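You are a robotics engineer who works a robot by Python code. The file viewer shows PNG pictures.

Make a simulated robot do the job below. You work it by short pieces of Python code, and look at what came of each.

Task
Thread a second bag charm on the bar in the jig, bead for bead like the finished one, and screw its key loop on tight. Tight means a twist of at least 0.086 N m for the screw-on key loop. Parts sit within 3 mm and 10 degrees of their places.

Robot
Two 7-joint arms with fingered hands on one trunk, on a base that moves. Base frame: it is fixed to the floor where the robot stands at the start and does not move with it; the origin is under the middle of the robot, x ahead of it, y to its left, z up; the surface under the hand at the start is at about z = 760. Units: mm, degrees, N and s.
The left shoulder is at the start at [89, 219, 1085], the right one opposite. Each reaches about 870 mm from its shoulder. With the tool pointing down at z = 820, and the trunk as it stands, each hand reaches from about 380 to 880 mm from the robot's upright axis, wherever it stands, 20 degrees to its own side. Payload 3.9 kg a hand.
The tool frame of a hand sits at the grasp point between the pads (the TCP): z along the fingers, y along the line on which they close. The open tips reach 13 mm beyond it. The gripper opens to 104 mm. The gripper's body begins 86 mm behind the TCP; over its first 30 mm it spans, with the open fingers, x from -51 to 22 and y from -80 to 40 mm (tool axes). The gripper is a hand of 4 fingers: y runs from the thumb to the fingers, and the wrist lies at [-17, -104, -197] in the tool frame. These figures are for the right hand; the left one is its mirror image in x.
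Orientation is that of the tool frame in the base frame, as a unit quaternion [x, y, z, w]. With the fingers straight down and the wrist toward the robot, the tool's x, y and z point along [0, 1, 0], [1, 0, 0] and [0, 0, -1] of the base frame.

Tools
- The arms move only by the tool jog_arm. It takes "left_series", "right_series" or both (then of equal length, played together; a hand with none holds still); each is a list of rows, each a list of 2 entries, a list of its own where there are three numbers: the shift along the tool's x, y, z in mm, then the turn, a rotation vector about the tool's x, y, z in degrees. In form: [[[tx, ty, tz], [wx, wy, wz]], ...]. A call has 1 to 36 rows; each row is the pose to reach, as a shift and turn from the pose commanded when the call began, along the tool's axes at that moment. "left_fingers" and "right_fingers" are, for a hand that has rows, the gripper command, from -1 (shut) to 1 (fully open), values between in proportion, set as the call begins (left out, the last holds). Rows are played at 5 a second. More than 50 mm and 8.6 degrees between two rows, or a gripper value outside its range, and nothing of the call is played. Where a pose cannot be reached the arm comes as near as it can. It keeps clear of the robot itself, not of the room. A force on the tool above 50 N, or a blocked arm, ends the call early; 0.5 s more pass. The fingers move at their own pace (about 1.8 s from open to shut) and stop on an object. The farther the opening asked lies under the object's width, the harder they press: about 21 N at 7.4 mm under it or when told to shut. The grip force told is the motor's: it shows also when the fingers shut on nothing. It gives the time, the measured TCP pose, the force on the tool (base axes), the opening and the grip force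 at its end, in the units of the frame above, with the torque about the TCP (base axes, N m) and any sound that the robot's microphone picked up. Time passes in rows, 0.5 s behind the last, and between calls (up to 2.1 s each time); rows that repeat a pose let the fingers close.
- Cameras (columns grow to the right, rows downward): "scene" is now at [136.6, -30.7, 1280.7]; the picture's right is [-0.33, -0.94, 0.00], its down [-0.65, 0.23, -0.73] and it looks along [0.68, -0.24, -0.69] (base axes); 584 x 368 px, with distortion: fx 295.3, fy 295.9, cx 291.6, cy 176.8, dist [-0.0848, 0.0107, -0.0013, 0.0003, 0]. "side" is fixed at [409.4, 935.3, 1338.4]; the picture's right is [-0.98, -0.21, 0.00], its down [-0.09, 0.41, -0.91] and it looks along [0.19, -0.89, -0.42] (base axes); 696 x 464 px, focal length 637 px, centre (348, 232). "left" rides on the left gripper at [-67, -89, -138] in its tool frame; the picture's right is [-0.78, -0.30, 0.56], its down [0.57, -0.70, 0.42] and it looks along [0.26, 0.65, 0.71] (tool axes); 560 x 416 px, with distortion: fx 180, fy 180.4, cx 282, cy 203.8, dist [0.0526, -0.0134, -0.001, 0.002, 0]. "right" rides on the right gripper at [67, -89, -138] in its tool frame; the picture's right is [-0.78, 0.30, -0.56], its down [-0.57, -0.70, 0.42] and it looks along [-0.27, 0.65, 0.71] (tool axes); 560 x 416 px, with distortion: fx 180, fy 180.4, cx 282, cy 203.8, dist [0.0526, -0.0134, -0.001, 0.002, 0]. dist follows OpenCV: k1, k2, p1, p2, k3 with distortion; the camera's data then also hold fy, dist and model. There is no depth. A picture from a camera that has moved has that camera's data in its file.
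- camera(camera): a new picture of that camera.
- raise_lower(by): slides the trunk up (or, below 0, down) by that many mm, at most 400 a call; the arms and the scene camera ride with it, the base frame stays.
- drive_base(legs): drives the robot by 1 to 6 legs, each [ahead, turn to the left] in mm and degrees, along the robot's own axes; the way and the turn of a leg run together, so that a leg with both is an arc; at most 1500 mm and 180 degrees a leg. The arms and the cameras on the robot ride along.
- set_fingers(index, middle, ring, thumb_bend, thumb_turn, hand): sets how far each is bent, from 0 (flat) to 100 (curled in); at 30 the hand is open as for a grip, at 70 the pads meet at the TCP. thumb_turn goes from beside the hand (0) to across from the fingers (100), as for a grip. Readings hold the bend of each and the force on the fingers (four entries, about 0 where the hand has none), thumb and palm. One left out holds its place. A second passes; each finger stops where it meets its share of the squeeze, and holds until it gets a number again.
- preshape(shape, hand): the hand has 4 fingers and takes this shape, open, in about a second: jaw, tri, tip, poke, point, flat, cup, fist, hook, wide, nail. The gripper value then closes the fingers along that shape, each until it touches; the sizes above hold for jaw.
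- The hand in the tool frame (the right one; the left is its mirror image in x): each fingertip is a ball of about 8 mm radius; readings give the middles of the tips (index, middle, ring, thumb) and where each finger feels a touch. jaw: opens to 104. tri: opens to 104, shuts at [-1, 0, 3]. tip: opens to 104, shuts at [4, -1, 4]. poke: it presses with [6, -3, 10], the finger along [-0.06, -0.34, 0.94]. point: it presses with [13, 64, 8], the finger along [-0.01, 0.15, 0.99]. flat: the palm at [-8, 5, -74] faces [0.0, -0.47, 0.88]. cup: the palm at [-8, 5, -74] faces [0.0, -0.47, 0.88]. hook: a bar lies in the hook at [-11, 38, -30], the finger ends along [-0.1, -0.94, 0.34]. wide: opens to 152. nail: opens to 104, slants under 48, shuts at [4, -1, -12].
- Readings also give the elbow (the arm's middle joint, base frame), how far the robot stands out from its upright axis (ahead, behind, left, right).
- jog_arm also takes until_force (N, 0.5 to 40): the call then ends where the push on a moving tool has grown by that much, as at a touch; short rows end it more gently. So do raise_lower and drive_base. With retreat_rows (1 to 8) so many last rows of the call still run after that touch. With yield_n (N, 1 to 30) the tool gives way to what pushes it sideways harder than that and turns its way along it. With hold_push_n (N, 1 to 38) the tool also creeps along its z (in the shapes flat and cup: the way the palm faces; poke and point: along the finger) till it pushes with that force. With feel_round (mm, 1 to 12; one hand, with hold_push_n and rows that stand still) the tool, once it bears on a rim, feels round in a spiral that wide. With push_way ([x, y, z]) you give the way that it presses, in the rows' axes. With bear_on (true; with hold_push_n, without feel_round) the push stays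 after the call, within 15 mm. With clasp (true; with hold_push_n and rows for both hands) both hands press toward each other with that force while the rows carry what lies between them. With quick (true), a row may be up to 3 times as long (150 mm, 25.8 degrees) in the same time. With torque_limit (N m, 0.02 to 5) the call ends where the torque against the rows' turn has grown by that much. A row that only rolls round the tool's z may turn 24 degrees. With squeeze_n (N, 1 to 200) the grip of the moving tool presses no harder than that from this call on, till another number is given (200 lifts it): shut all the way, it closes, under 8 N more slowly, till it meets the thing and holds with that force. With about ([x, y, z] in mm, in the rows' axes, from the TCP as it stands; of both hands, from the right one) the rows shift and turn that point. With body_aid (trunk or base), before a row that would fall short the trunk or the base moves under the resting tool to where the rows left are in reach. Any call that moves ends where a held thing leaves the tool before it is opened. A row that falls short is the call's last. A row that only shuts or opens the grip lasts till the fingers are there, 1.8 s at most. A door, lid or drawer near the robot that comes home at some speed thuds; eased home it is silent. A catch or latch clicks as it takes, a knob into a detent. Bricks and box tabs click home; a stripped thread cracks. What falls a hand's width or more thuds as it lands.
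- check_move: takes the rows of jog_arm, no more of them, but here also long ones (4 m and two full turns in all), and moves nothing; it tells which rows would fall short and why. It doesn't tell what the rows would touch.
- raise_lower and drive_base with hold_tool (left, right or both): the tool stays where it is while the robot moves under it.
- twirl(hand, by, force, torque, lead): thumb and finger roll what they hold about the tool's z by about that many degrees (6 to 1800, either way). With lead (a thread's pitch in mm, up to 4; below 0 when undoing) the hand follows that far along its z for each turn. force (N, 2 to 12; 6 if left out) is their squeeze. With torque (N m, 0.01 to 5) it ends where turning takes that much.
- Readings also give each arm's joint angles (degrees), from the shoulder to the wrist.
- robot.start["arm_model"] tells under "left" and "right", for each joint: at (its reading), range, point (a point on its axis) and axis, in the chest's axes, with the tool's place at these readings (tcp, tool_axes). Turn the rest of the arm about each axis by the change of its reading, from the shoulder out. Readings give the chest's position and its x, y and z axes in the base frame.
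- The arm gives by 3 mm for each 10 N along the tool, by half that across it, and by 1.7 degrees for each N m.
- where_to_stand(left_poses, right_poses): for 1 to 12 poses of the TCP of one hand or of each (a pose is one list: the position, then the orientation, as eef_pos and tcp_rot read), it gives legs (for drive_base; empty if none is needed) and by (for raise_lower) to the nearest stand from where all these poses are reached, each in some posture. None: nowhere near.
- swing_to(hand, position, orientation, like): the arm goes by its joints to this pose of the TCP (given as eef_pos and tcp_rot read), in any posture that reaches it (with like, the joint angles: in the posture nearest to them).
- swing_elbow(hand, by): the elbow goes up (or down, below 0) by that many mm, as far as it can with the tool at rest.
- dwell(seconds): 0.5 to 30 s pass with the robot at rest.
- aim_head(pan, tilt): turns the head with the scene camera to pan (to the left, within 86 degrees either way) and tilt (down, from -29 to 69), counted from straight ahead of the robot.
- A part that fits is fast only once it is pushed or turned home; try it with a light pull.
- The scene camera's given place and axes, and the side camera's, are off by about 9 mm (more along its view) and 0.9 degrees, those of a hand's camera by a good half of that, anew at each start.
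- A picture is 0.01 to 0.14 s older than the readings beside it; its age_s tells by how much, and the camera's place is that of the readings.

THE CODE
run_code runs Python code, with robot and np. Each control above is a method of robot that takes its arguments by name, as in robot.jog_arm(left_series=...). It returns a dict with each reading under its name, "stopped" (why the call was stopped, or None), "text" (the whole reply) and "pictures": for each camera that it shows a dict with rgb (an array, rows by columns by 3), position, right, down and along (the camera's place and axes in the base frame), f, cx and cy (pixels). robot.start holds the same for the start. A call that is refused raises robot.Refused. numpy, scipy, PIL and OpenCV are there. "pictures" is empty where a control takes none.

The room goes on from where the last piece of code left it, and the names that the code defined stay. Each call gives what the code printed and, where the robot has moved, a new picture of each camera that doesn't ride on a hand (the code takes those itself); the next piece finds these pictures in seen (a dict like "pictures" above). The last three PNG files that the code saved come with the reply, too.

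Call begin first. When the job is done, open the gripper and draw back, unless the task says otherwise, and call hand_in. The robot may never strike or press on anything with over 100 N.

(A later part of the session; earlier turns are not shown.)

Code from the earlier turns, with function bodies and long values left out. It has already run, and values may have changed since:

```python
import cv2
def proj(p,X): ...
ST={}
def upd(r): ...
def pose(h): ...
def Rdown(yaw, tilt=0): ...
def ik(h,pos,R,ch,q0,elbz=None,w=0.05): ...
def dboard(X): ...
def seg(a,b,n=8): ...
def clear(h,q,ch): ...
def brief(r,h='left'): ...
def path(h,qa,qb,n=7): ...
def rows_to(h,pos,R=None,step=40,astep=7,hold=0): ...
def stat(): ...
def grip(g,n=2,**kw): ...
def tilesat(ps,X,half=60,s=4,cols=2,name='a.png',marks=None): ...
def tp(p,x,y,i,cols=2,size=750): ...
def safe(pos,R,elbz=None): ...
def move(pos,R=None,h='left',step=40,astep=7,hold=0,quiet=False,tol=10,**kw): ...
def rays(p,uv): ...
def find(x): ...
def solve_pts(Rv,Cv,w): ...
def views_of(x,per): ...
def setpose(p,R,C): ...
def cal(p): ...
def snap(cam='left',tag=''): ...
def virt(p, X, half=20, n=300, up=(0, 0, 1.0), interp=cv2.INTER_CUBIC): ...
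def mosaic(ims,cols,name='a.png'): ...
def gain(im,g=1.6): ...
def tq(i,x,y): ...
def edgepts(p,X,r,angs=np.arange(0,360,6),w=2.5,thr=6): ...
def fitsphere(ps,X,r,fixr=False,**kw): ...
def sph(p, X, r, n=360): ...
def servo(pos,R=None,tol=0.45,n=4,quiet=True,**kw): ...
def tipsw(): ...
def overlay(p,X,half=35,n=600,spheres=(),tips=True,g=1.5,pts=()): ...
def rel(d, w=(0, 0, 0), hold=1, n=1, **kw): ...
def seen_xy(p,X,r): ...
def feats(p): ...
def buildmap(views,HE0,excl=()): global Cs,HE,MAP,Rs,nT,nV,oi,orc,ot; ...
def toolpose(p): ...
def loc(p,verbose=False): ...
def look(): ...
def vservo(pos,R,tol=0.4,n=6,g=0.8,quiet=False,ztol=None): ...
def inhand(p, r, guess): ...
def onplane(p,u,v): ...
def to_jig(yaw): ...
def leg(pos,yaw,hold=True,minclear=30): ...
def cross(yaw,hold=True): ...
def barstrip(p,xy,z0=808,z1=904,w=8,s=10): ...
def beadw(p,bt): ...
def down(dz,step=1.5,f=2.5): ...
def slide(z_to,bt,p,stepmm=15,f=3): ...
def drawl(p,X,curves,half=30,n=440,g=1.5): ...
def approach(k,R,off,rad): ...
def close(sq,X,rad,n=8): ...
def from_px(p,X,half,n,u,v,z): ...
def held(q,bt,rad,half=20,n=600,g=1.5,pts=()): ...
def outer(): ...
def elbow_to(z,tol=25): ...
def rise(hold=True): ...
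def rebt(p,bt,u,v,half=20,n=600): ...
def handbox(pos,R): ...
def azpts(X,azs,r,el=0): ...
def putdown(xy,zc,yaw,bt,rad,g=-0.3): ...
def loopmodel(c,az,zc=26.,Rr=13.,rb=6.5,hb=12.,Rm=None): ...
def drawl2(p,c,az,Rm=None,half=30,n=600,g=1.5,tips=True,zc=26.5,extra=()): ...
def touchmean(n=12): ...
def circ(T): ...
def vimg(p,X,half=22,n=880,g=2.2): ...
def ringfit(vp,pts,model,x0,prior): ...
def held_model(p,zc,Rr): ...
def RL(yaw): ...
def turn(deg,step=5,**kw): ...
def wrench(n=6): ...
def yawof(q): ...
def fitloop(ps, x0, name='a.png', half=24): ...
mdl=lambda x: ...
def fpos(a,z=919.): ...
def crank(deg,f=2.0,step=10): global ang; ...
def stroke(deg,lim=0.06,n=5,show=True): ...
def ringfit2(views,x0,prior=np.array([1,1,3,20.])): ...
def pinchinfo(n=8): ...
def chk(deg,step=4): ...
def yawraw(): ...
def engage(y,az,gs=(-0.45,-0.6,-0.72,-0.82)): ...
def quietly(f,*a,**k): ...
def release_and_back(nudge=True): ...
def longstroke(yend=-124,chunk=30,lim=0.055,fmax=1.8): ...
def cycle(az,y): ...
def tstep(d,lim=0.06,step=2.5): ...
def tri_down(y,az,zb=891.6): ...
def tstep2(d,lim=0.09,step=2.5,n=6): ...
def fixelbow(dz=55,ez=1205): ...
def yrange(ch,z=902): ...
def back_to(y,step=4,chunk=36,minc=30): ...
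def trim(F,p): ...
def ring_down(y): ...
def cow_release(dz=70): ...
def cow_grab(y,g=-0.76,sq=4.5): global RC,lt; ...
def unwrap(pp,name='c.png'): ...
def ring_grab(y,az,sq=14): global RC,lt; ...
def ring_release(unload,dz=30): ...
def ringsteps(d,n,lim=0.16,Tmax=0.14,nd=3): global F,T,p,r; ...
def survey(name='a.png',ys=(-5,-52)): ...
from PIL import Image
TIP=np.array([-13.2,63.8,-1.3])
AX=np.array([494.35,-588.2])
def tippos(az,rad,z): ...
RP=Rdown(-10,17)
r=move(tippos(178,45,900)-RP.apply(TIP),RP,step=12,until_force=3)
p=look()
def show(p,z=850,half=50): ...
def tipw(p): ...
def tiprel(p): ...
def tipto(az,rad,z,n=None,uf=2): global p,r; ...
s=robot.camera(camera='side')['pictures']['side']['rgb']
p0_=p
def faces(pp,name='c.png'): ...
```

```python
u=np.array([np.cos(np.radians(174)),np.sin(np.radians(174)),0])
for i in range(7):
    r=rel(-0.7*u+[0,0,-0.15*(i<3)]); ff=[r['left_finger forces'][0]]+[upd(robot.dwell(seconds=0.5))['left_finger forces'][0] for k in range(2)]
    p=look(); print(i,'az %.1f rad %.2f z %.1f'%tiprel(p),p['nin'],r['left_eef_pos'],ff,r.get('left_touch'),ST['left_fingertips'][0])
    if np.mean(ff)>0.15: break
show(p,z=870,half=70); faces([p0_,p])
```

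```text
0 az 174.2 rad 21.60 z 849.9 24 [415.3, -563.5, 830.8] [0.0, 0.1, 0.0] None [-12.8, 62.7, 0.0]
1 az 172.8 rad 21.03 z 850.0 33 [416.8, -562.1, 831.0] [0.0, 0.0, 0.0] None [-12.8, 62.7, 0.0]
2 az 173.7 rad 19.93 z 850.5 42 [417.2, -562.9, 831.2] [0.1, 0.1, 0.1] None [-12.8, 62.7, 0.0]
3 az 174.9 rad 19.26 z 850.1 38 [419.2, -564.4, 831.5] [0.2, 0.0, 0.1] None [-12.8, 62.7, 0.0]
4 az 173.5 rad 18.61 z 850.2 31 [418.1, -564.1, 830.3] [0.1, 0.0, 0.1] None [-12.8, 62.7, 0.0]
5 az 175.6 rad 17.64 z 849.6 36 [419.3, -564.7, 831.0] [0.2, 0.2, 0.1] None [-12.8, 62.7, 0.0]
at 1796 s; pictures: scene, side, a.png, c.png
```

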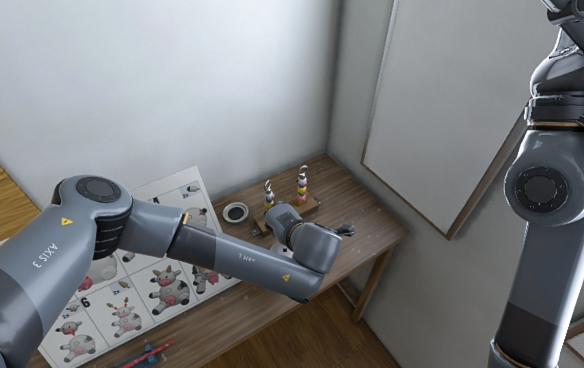

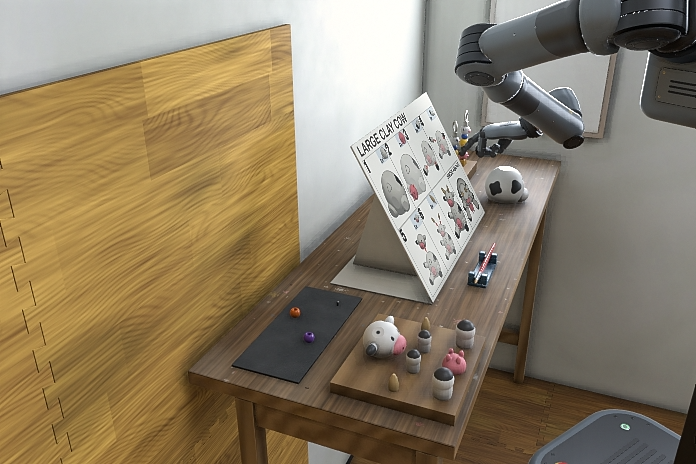

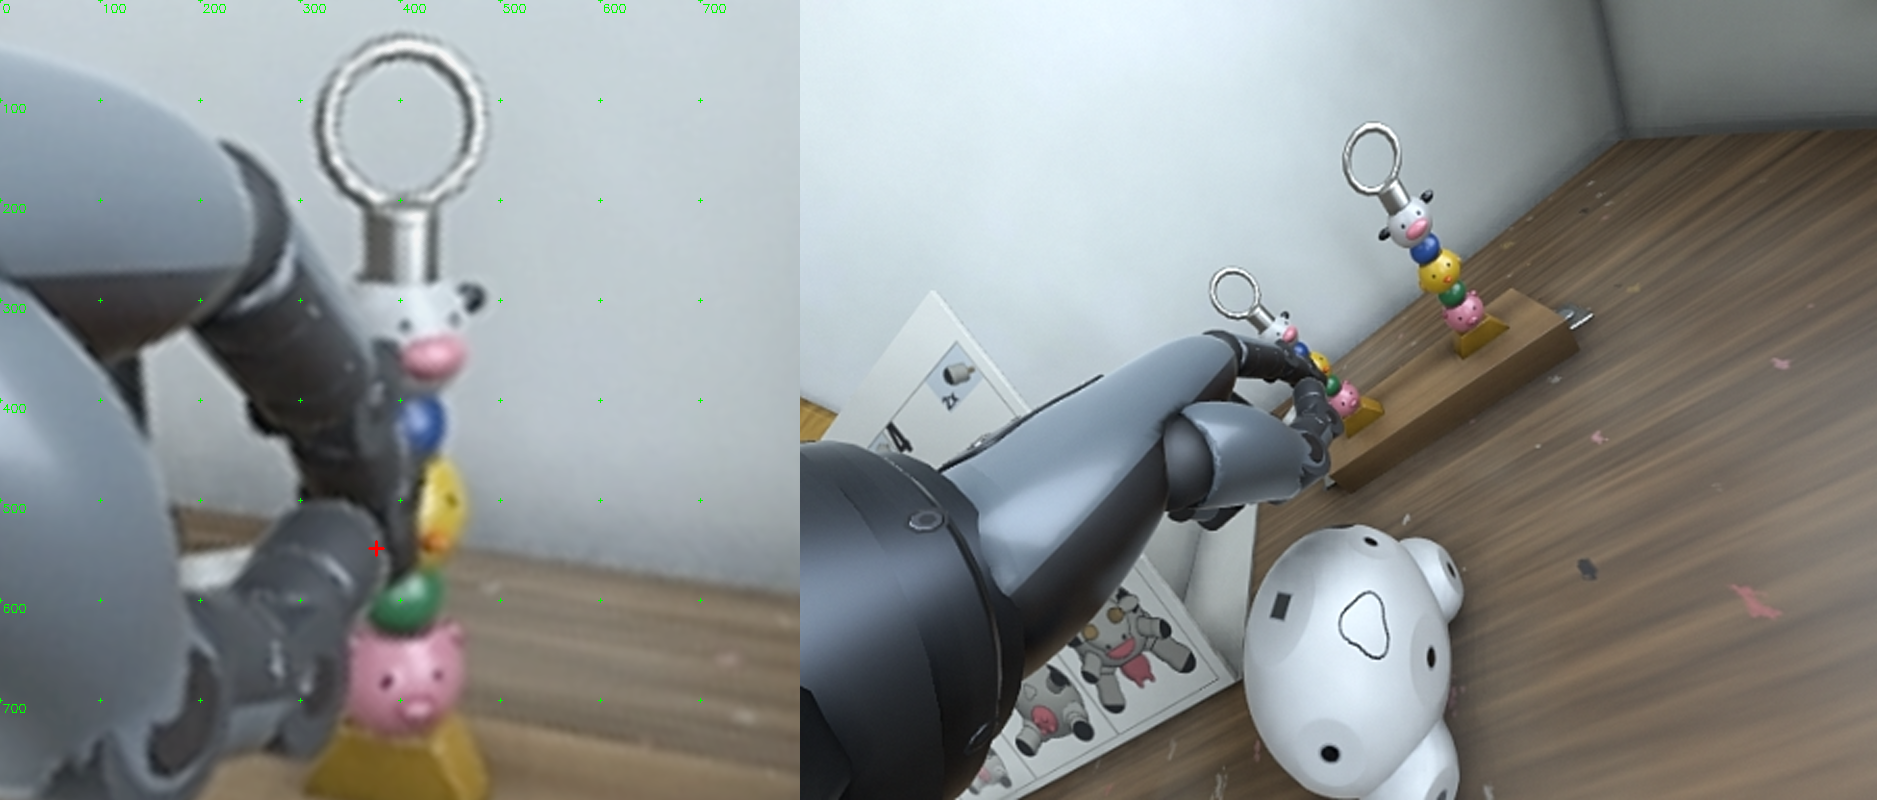

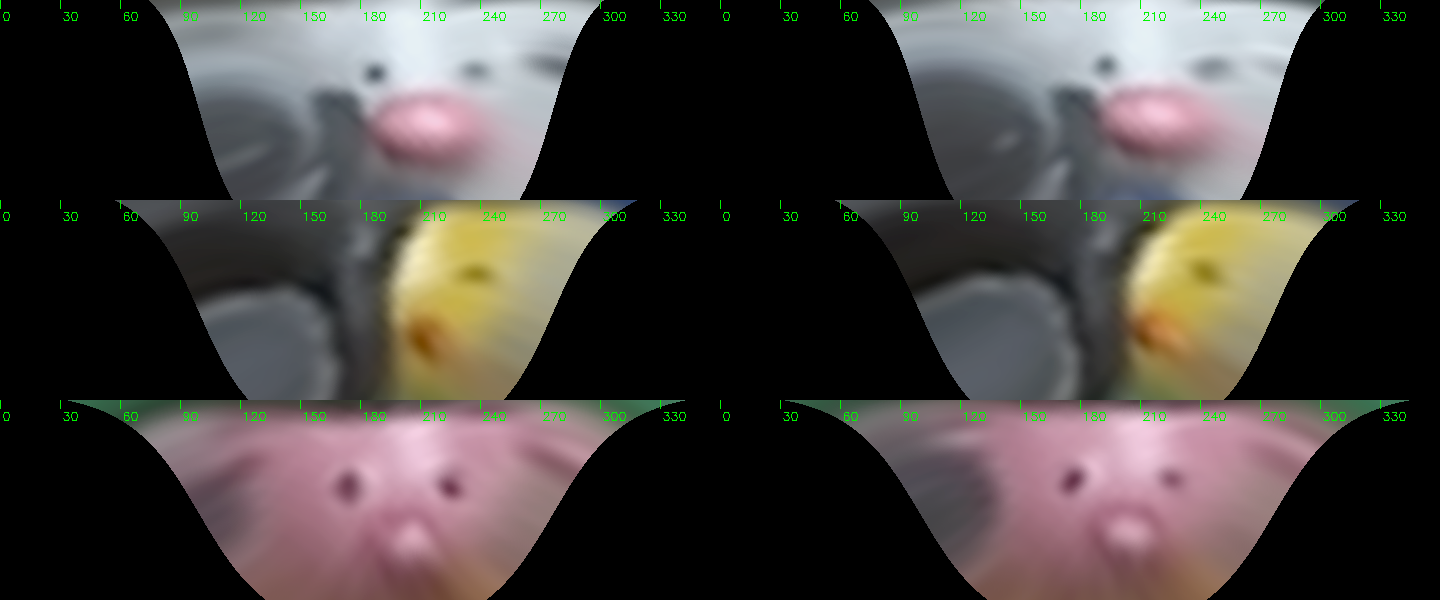

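```python
def arc(a0,a1,rad=17.8,n=4):
    global r,p
    p0,R0=pose('left'); rows=[[R0.inv().apply(tippos(a,rad,0)-tippos(a0,rad,0)).tolist(),[0,0,0]] for a in np.linspace(a0,a1,n+1)[1:]]
    r=upd(robot.jog_arm(left_series=rows+[rows[-1]],until_force=2)); p=look()
    print('az %.1f rad %.2f z %.1f'%tiprel(p),p['nin'],r['stopped'],r['left_finger forces'],r.get('left_touch'))
pa=p; arc(175,183); pb=p; arc(183,191)
show(p,z=870,half=70); faces([pb,p])
```

```text
az 185.2 rad 17.15 z 849.4 36 None [0.1, 0.0, 0.0, 0.0, 0.0, 0.0] None
az 192.6 rad 17.52 z 849.8 33 None [0.1, 0.0, 0.0, 0.0, 0.0, 0.0] None
at 1799 s; pictures: scene, side, a.png, c.png
```

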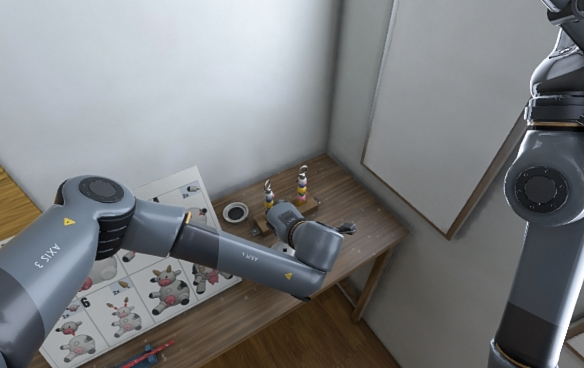

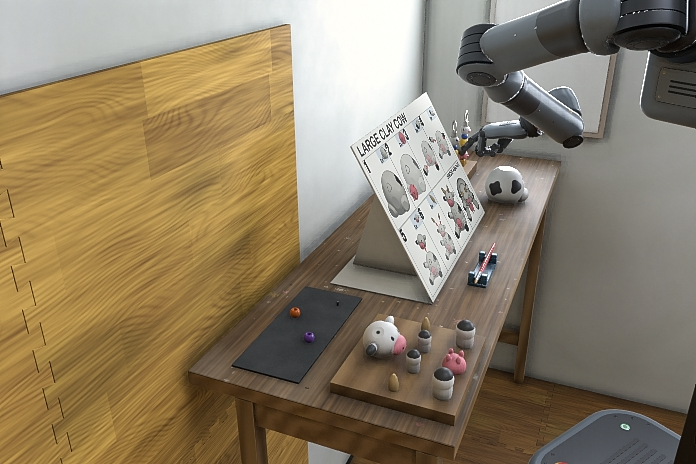

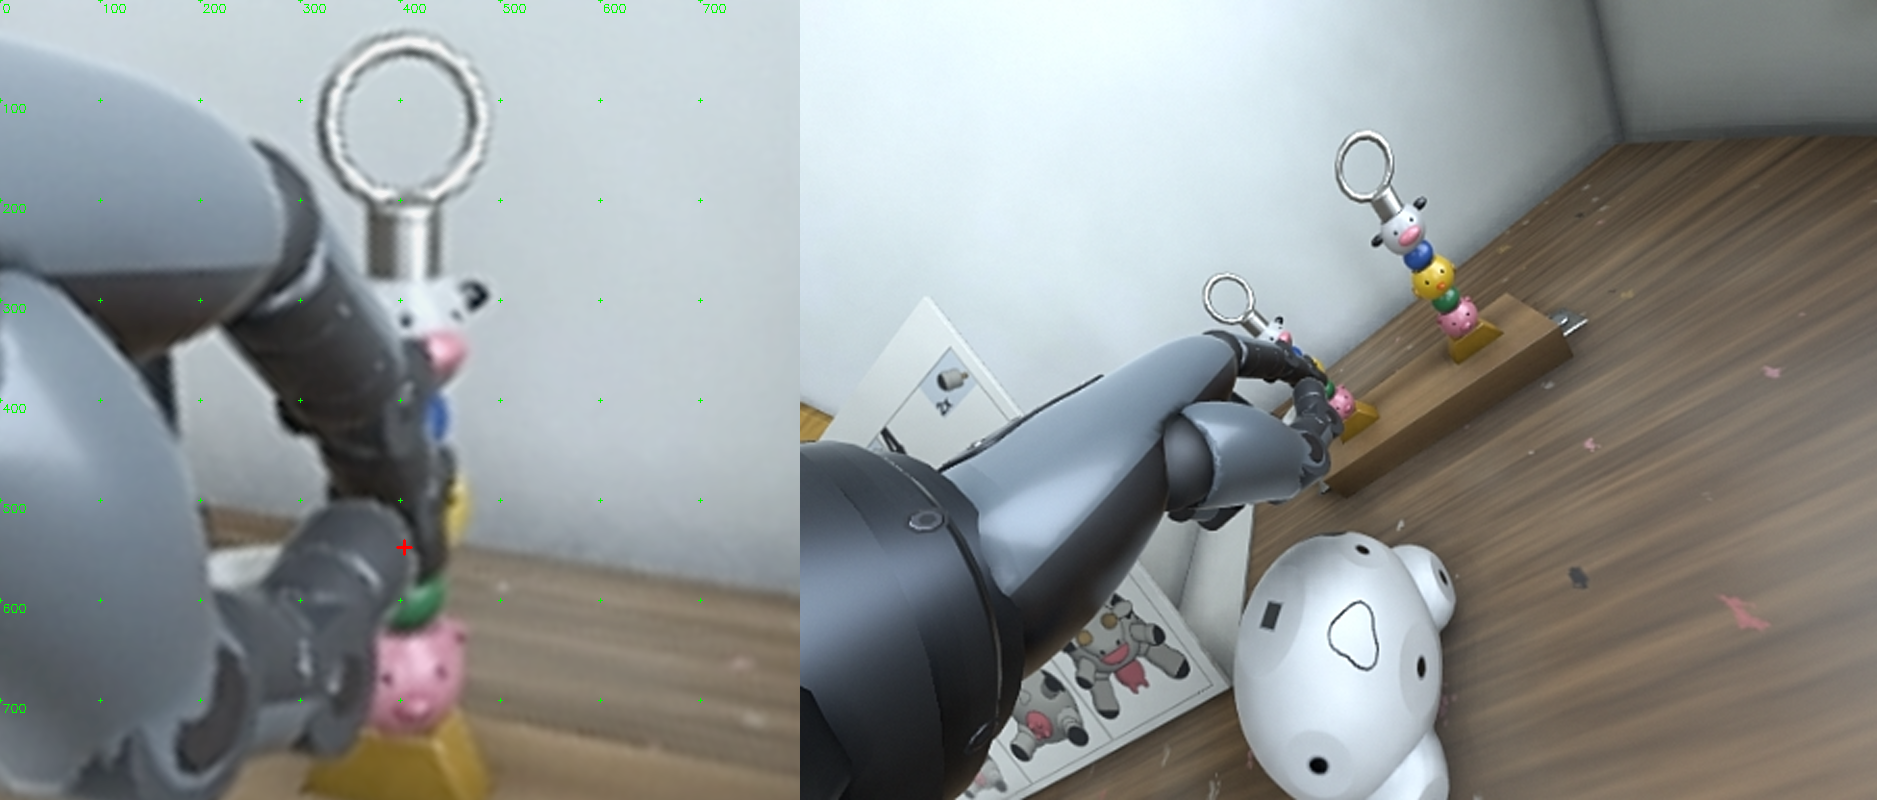

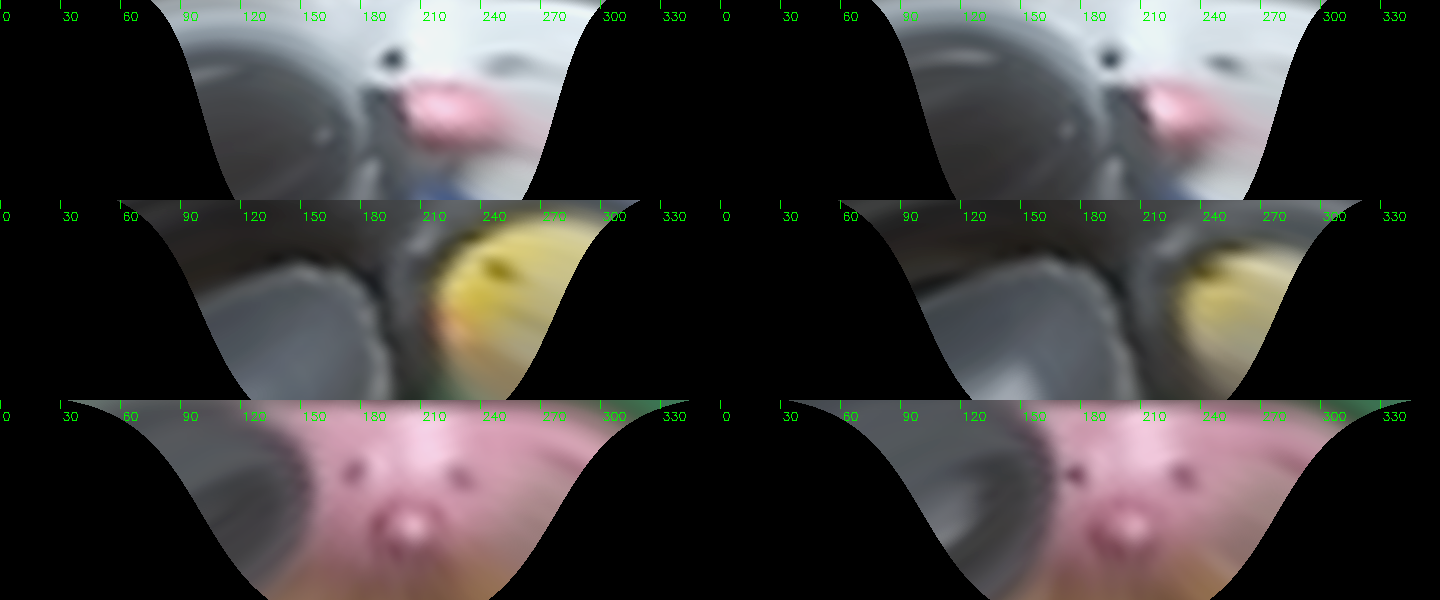

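```python
tipto(190,23,849.5); tipto(170,22,849.3); pa=p
u=np.array([np.cos(np.radians(170)),np.sin(np.radians(170)),0])
r=rel(-3*u,n=3)
for i in range(8):
    r=rel(-0.7*u); ff=[r['left_finger forces'][0]]+[upd(robot.dwell(seconds=0.5))['left_finger forces'][0] for k in range(2)]
    p=look(); print(i,'az %.1f rad %.2f z %.1f'%tiprel(p),p['nin'],ff,r.get('left_touch'),ST['left_fingertips'][0])
    if np.mean(ff)>0.45: break
show(p,z=870,half=70); faces([pa,p])
```

```text
tip az 188.1 rad 23.13 z 848.3 29 None [-12.8, 62.7, 0.0] [0.1, 0.0, 0.1, 0.2, 0.0, 0.0] None [0.2, 0.0, -0.5]
tip az 169.8 rad 20.81 z 849.5 33 None [-12.8, 62.7, 0.0] [0.0, 0.1, 0.0, 0.1, 0.0, 0.1] None [0.1, 0.0, -0.1]
0 az 168.3 rad 17.89 z 849.8 36 [0.1, 0.0, 0.2] None [-12.8, 62.7, 0.0]
1 az 170.9 rad 16.98 z 849.7 34 [0.0, 0.1, 0.1] None [-12.8, 62.7, 0.0]
2 az 171.1 rad 15.70 z 850.4 16 [0.4, 0.2, 0.5] [[-12.4, 69.2, 5.2], None, None, None] [-12.6, 62.9, 0.0]
3 az 172.3 rad 15.87 z 850.2 34 [0.4, 0.8, 0.9] [[-11.4, 68.9, 5.1], None, None, None] [-12.8, 62.0, -0.1]
at 1808 s; pictures: scene, side, a.png, c.png
```

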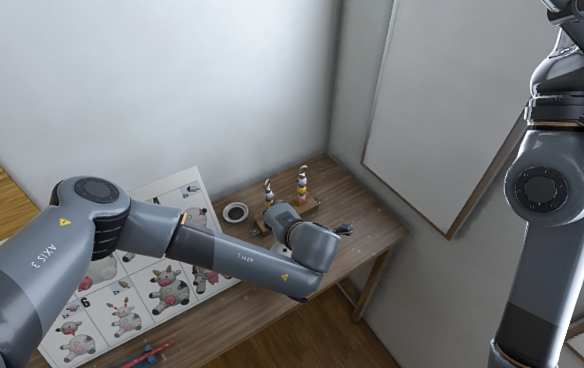

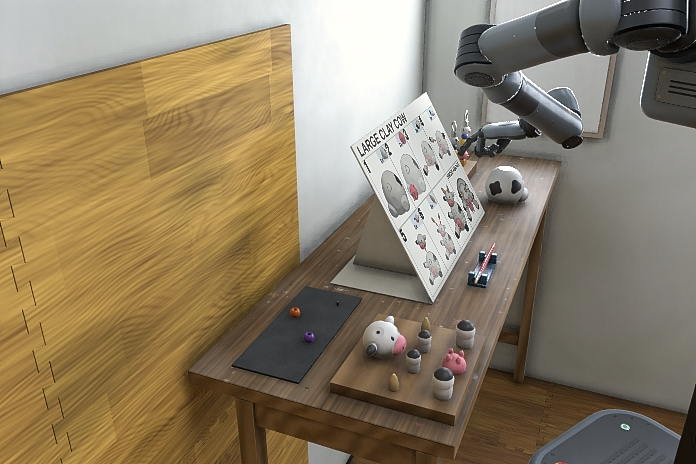

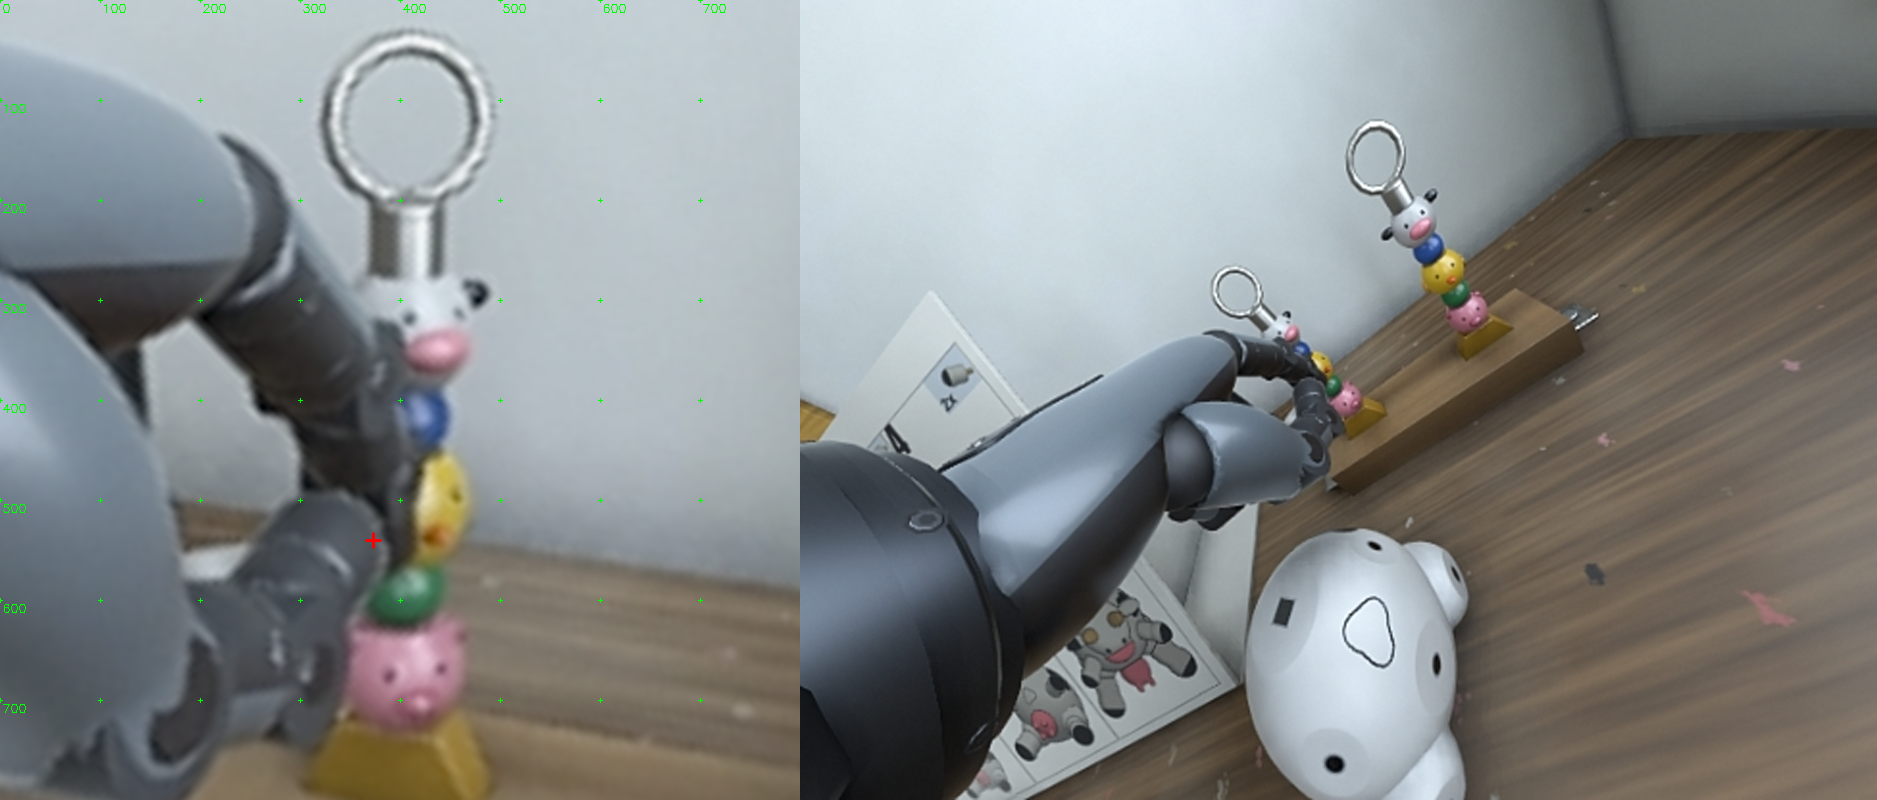

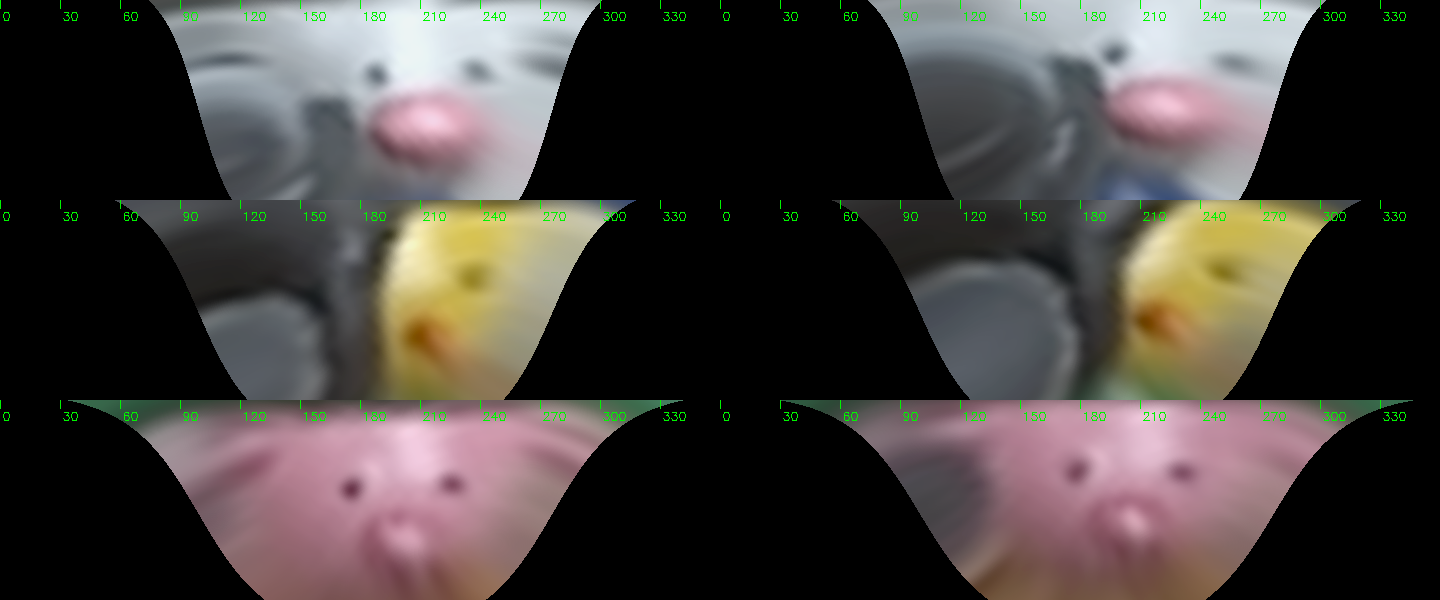

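```python
pa=p; arc(172,181,rad=17); pb=p; arc(181,190,rad=17)
show(p,z=870,half=70); faces([pb,p])
```

```text
az 180.4 rad 15.76 z 851.1 36 None [1.6, 0.0, 0.0, 0.0, 0.0, 0.1] [[-9.7, 69.2, 6.2], None, None, None]
az 188.6 rad 15.86 z 850.8 37 None [1.2, 0.0, 0.0, 0.0, 0.1, 0.0] [[-9.2, 69.6, 6.4], None, None, None]
at 1811 s; pictures: scene, side, a.png, c.png
```

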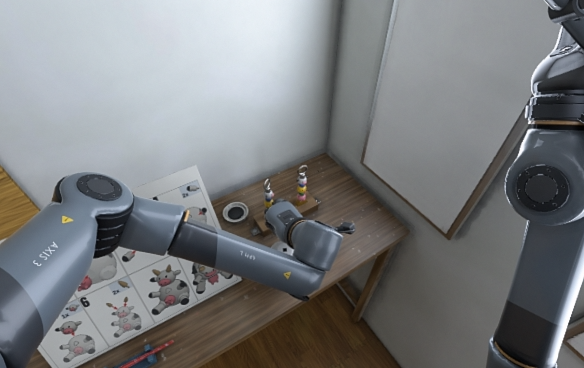

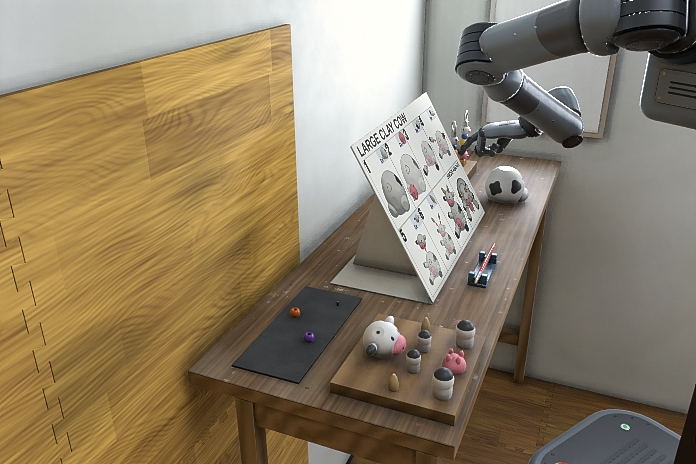

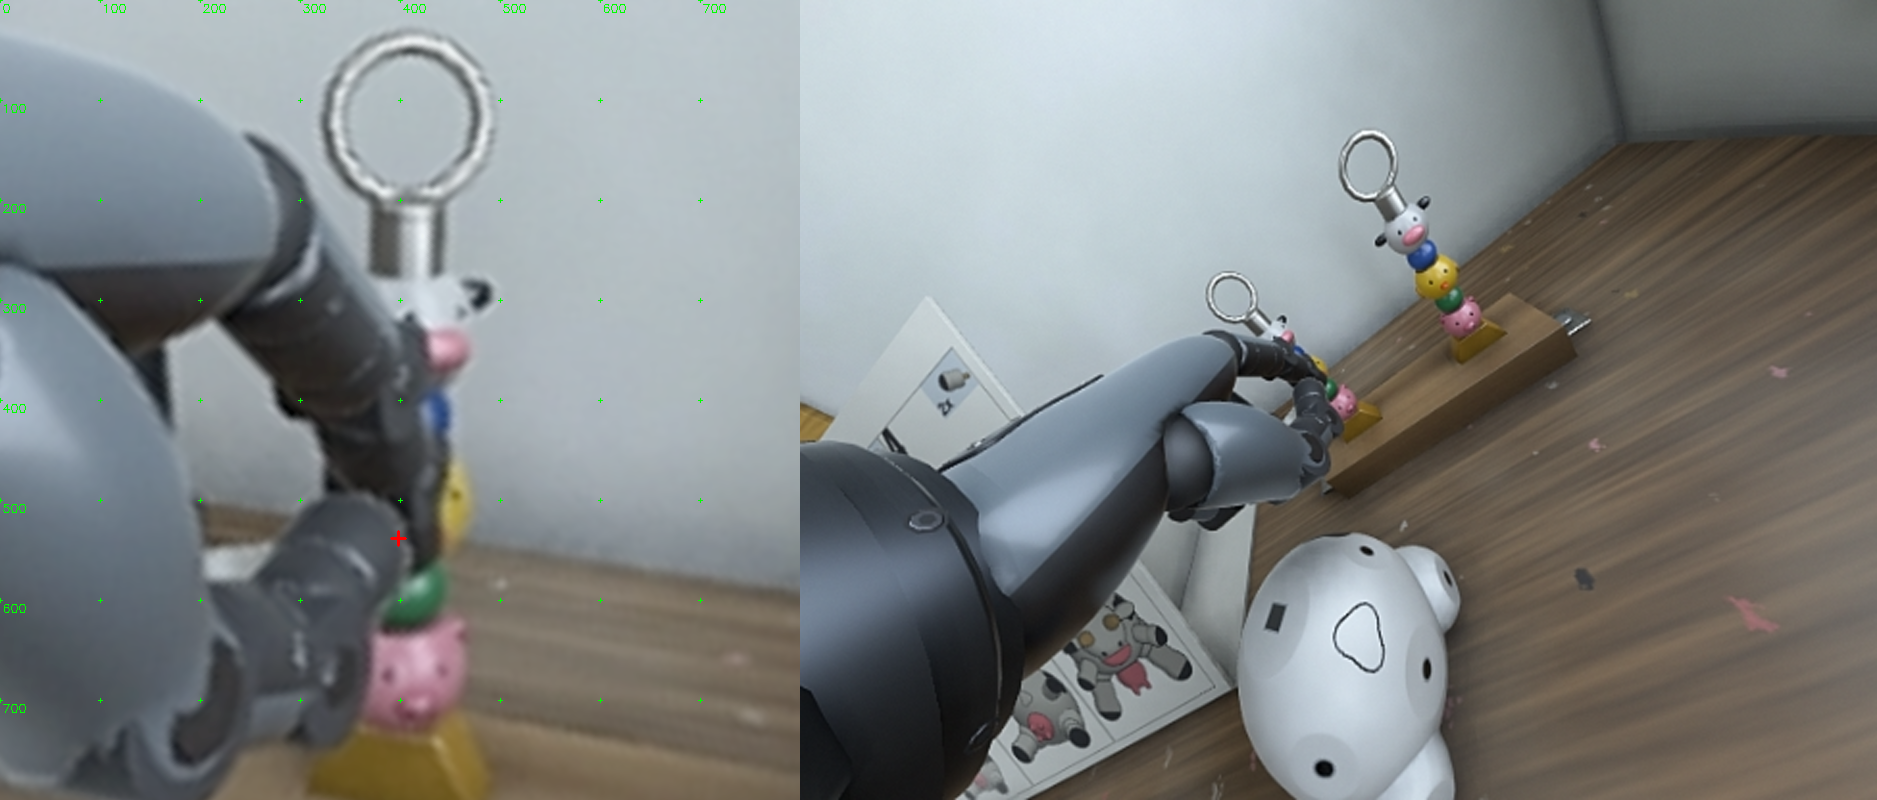

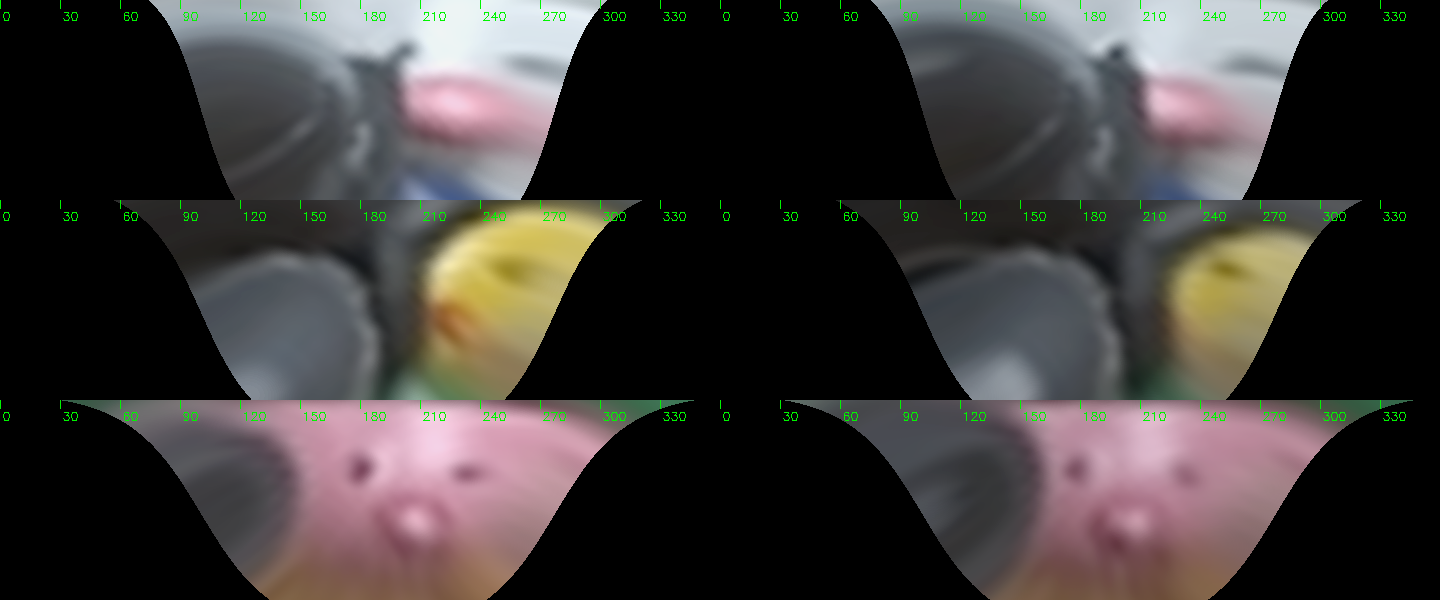

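```python
u=np.array([np.cos(np.radians(190)),np.sin(np.radians(190)),0])
r=rel(0.8*u+[0,0,-1.5]); print(r['left_finger forces'])
arc(190,199,rad=17.5); pb=p; arc(199,208,rad=17.5)
show(p,z=870,half=70); faces([pb,p])
```

```text
[1.1, 0.1, 0.1, 0.1, 0.0, 0.0]
az 201.2 rad 16.14 z 847.8 35 None [0.5, 0.0, 0.1, 0.0, 0.0, 0.0] [[-13.0, 68.6, 4.3], None, None, None]
az 206.5 rad 17.10 z 847.7 34 None [1.3, 0.1, 0.0, 0.0, 0.0, 0.0] [[-12.2, 69.2, 4.0], None, None, None]
at 1814 s; pictures: scene, side, a.png, c.png
```

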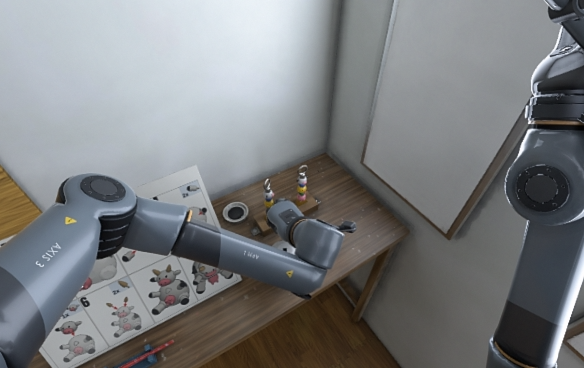

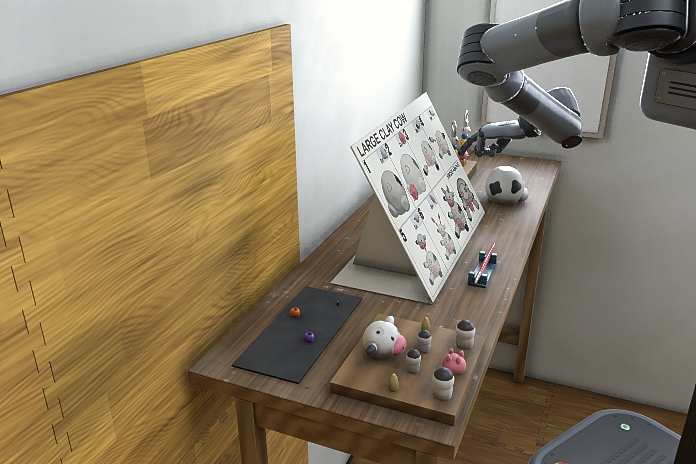

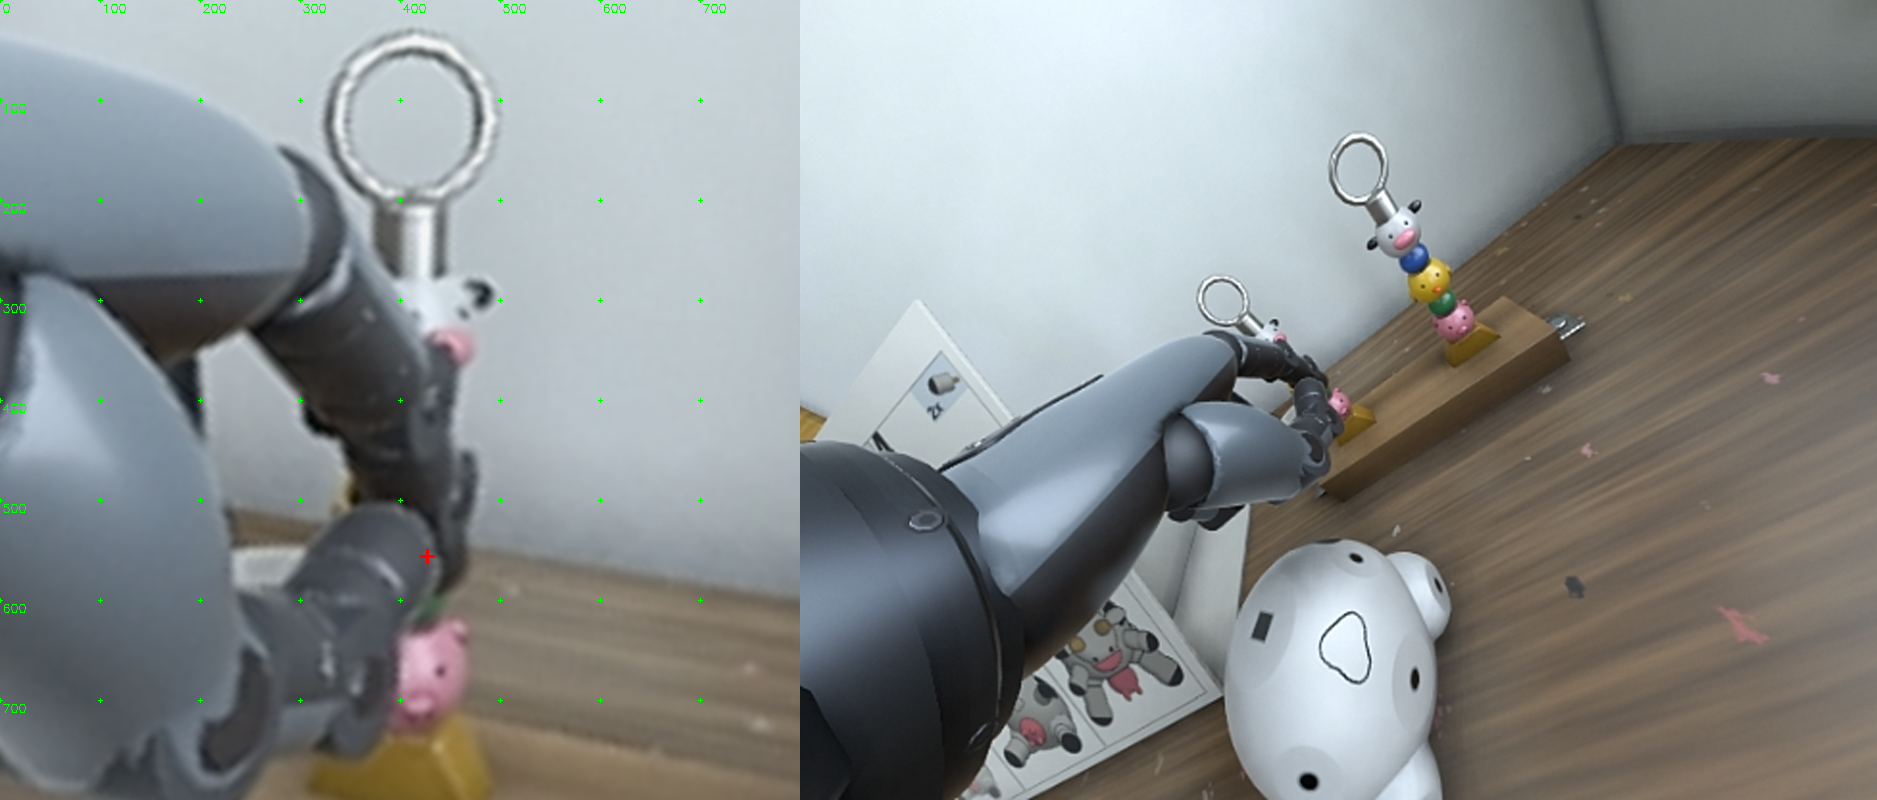

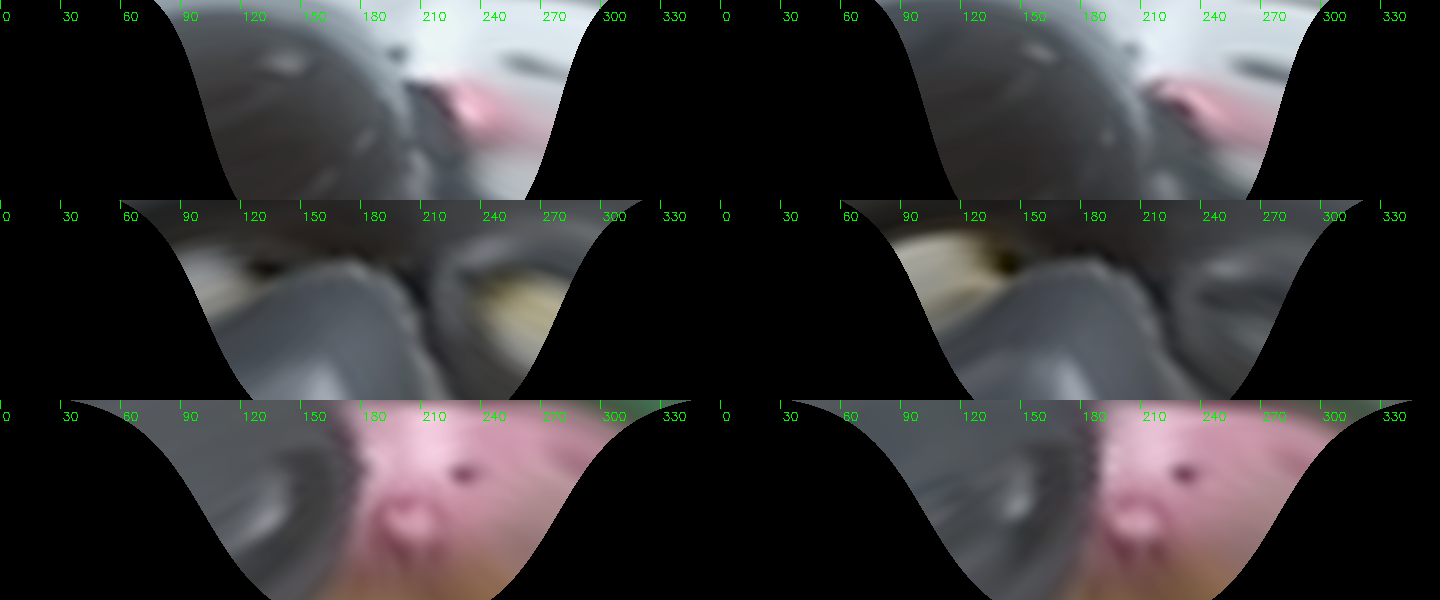

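```python
tipto(203,25,849.5); tipto(160,36,858); show(p,z=870,half=70); faces([p0_,p])
```

```text
tip az 208.8 rad 25.14 z 848.9 36 None [-13.9, 63.3, 0.6] [0.1, 0.0, 0.1, 0.1, 0.1, 0.0] None [-0.1, -1.3, 0.1]
tip az 161.1 rad 35.94 z 860.2 40 None [-13.9, 63.3, 0.6] [0.0, 0.0, 0.0, 0.0, 0.1, 0.0] None [0.5, -0.1, 0.0]
at 1817 s; pictures: scene, side, a.png, c.png
```

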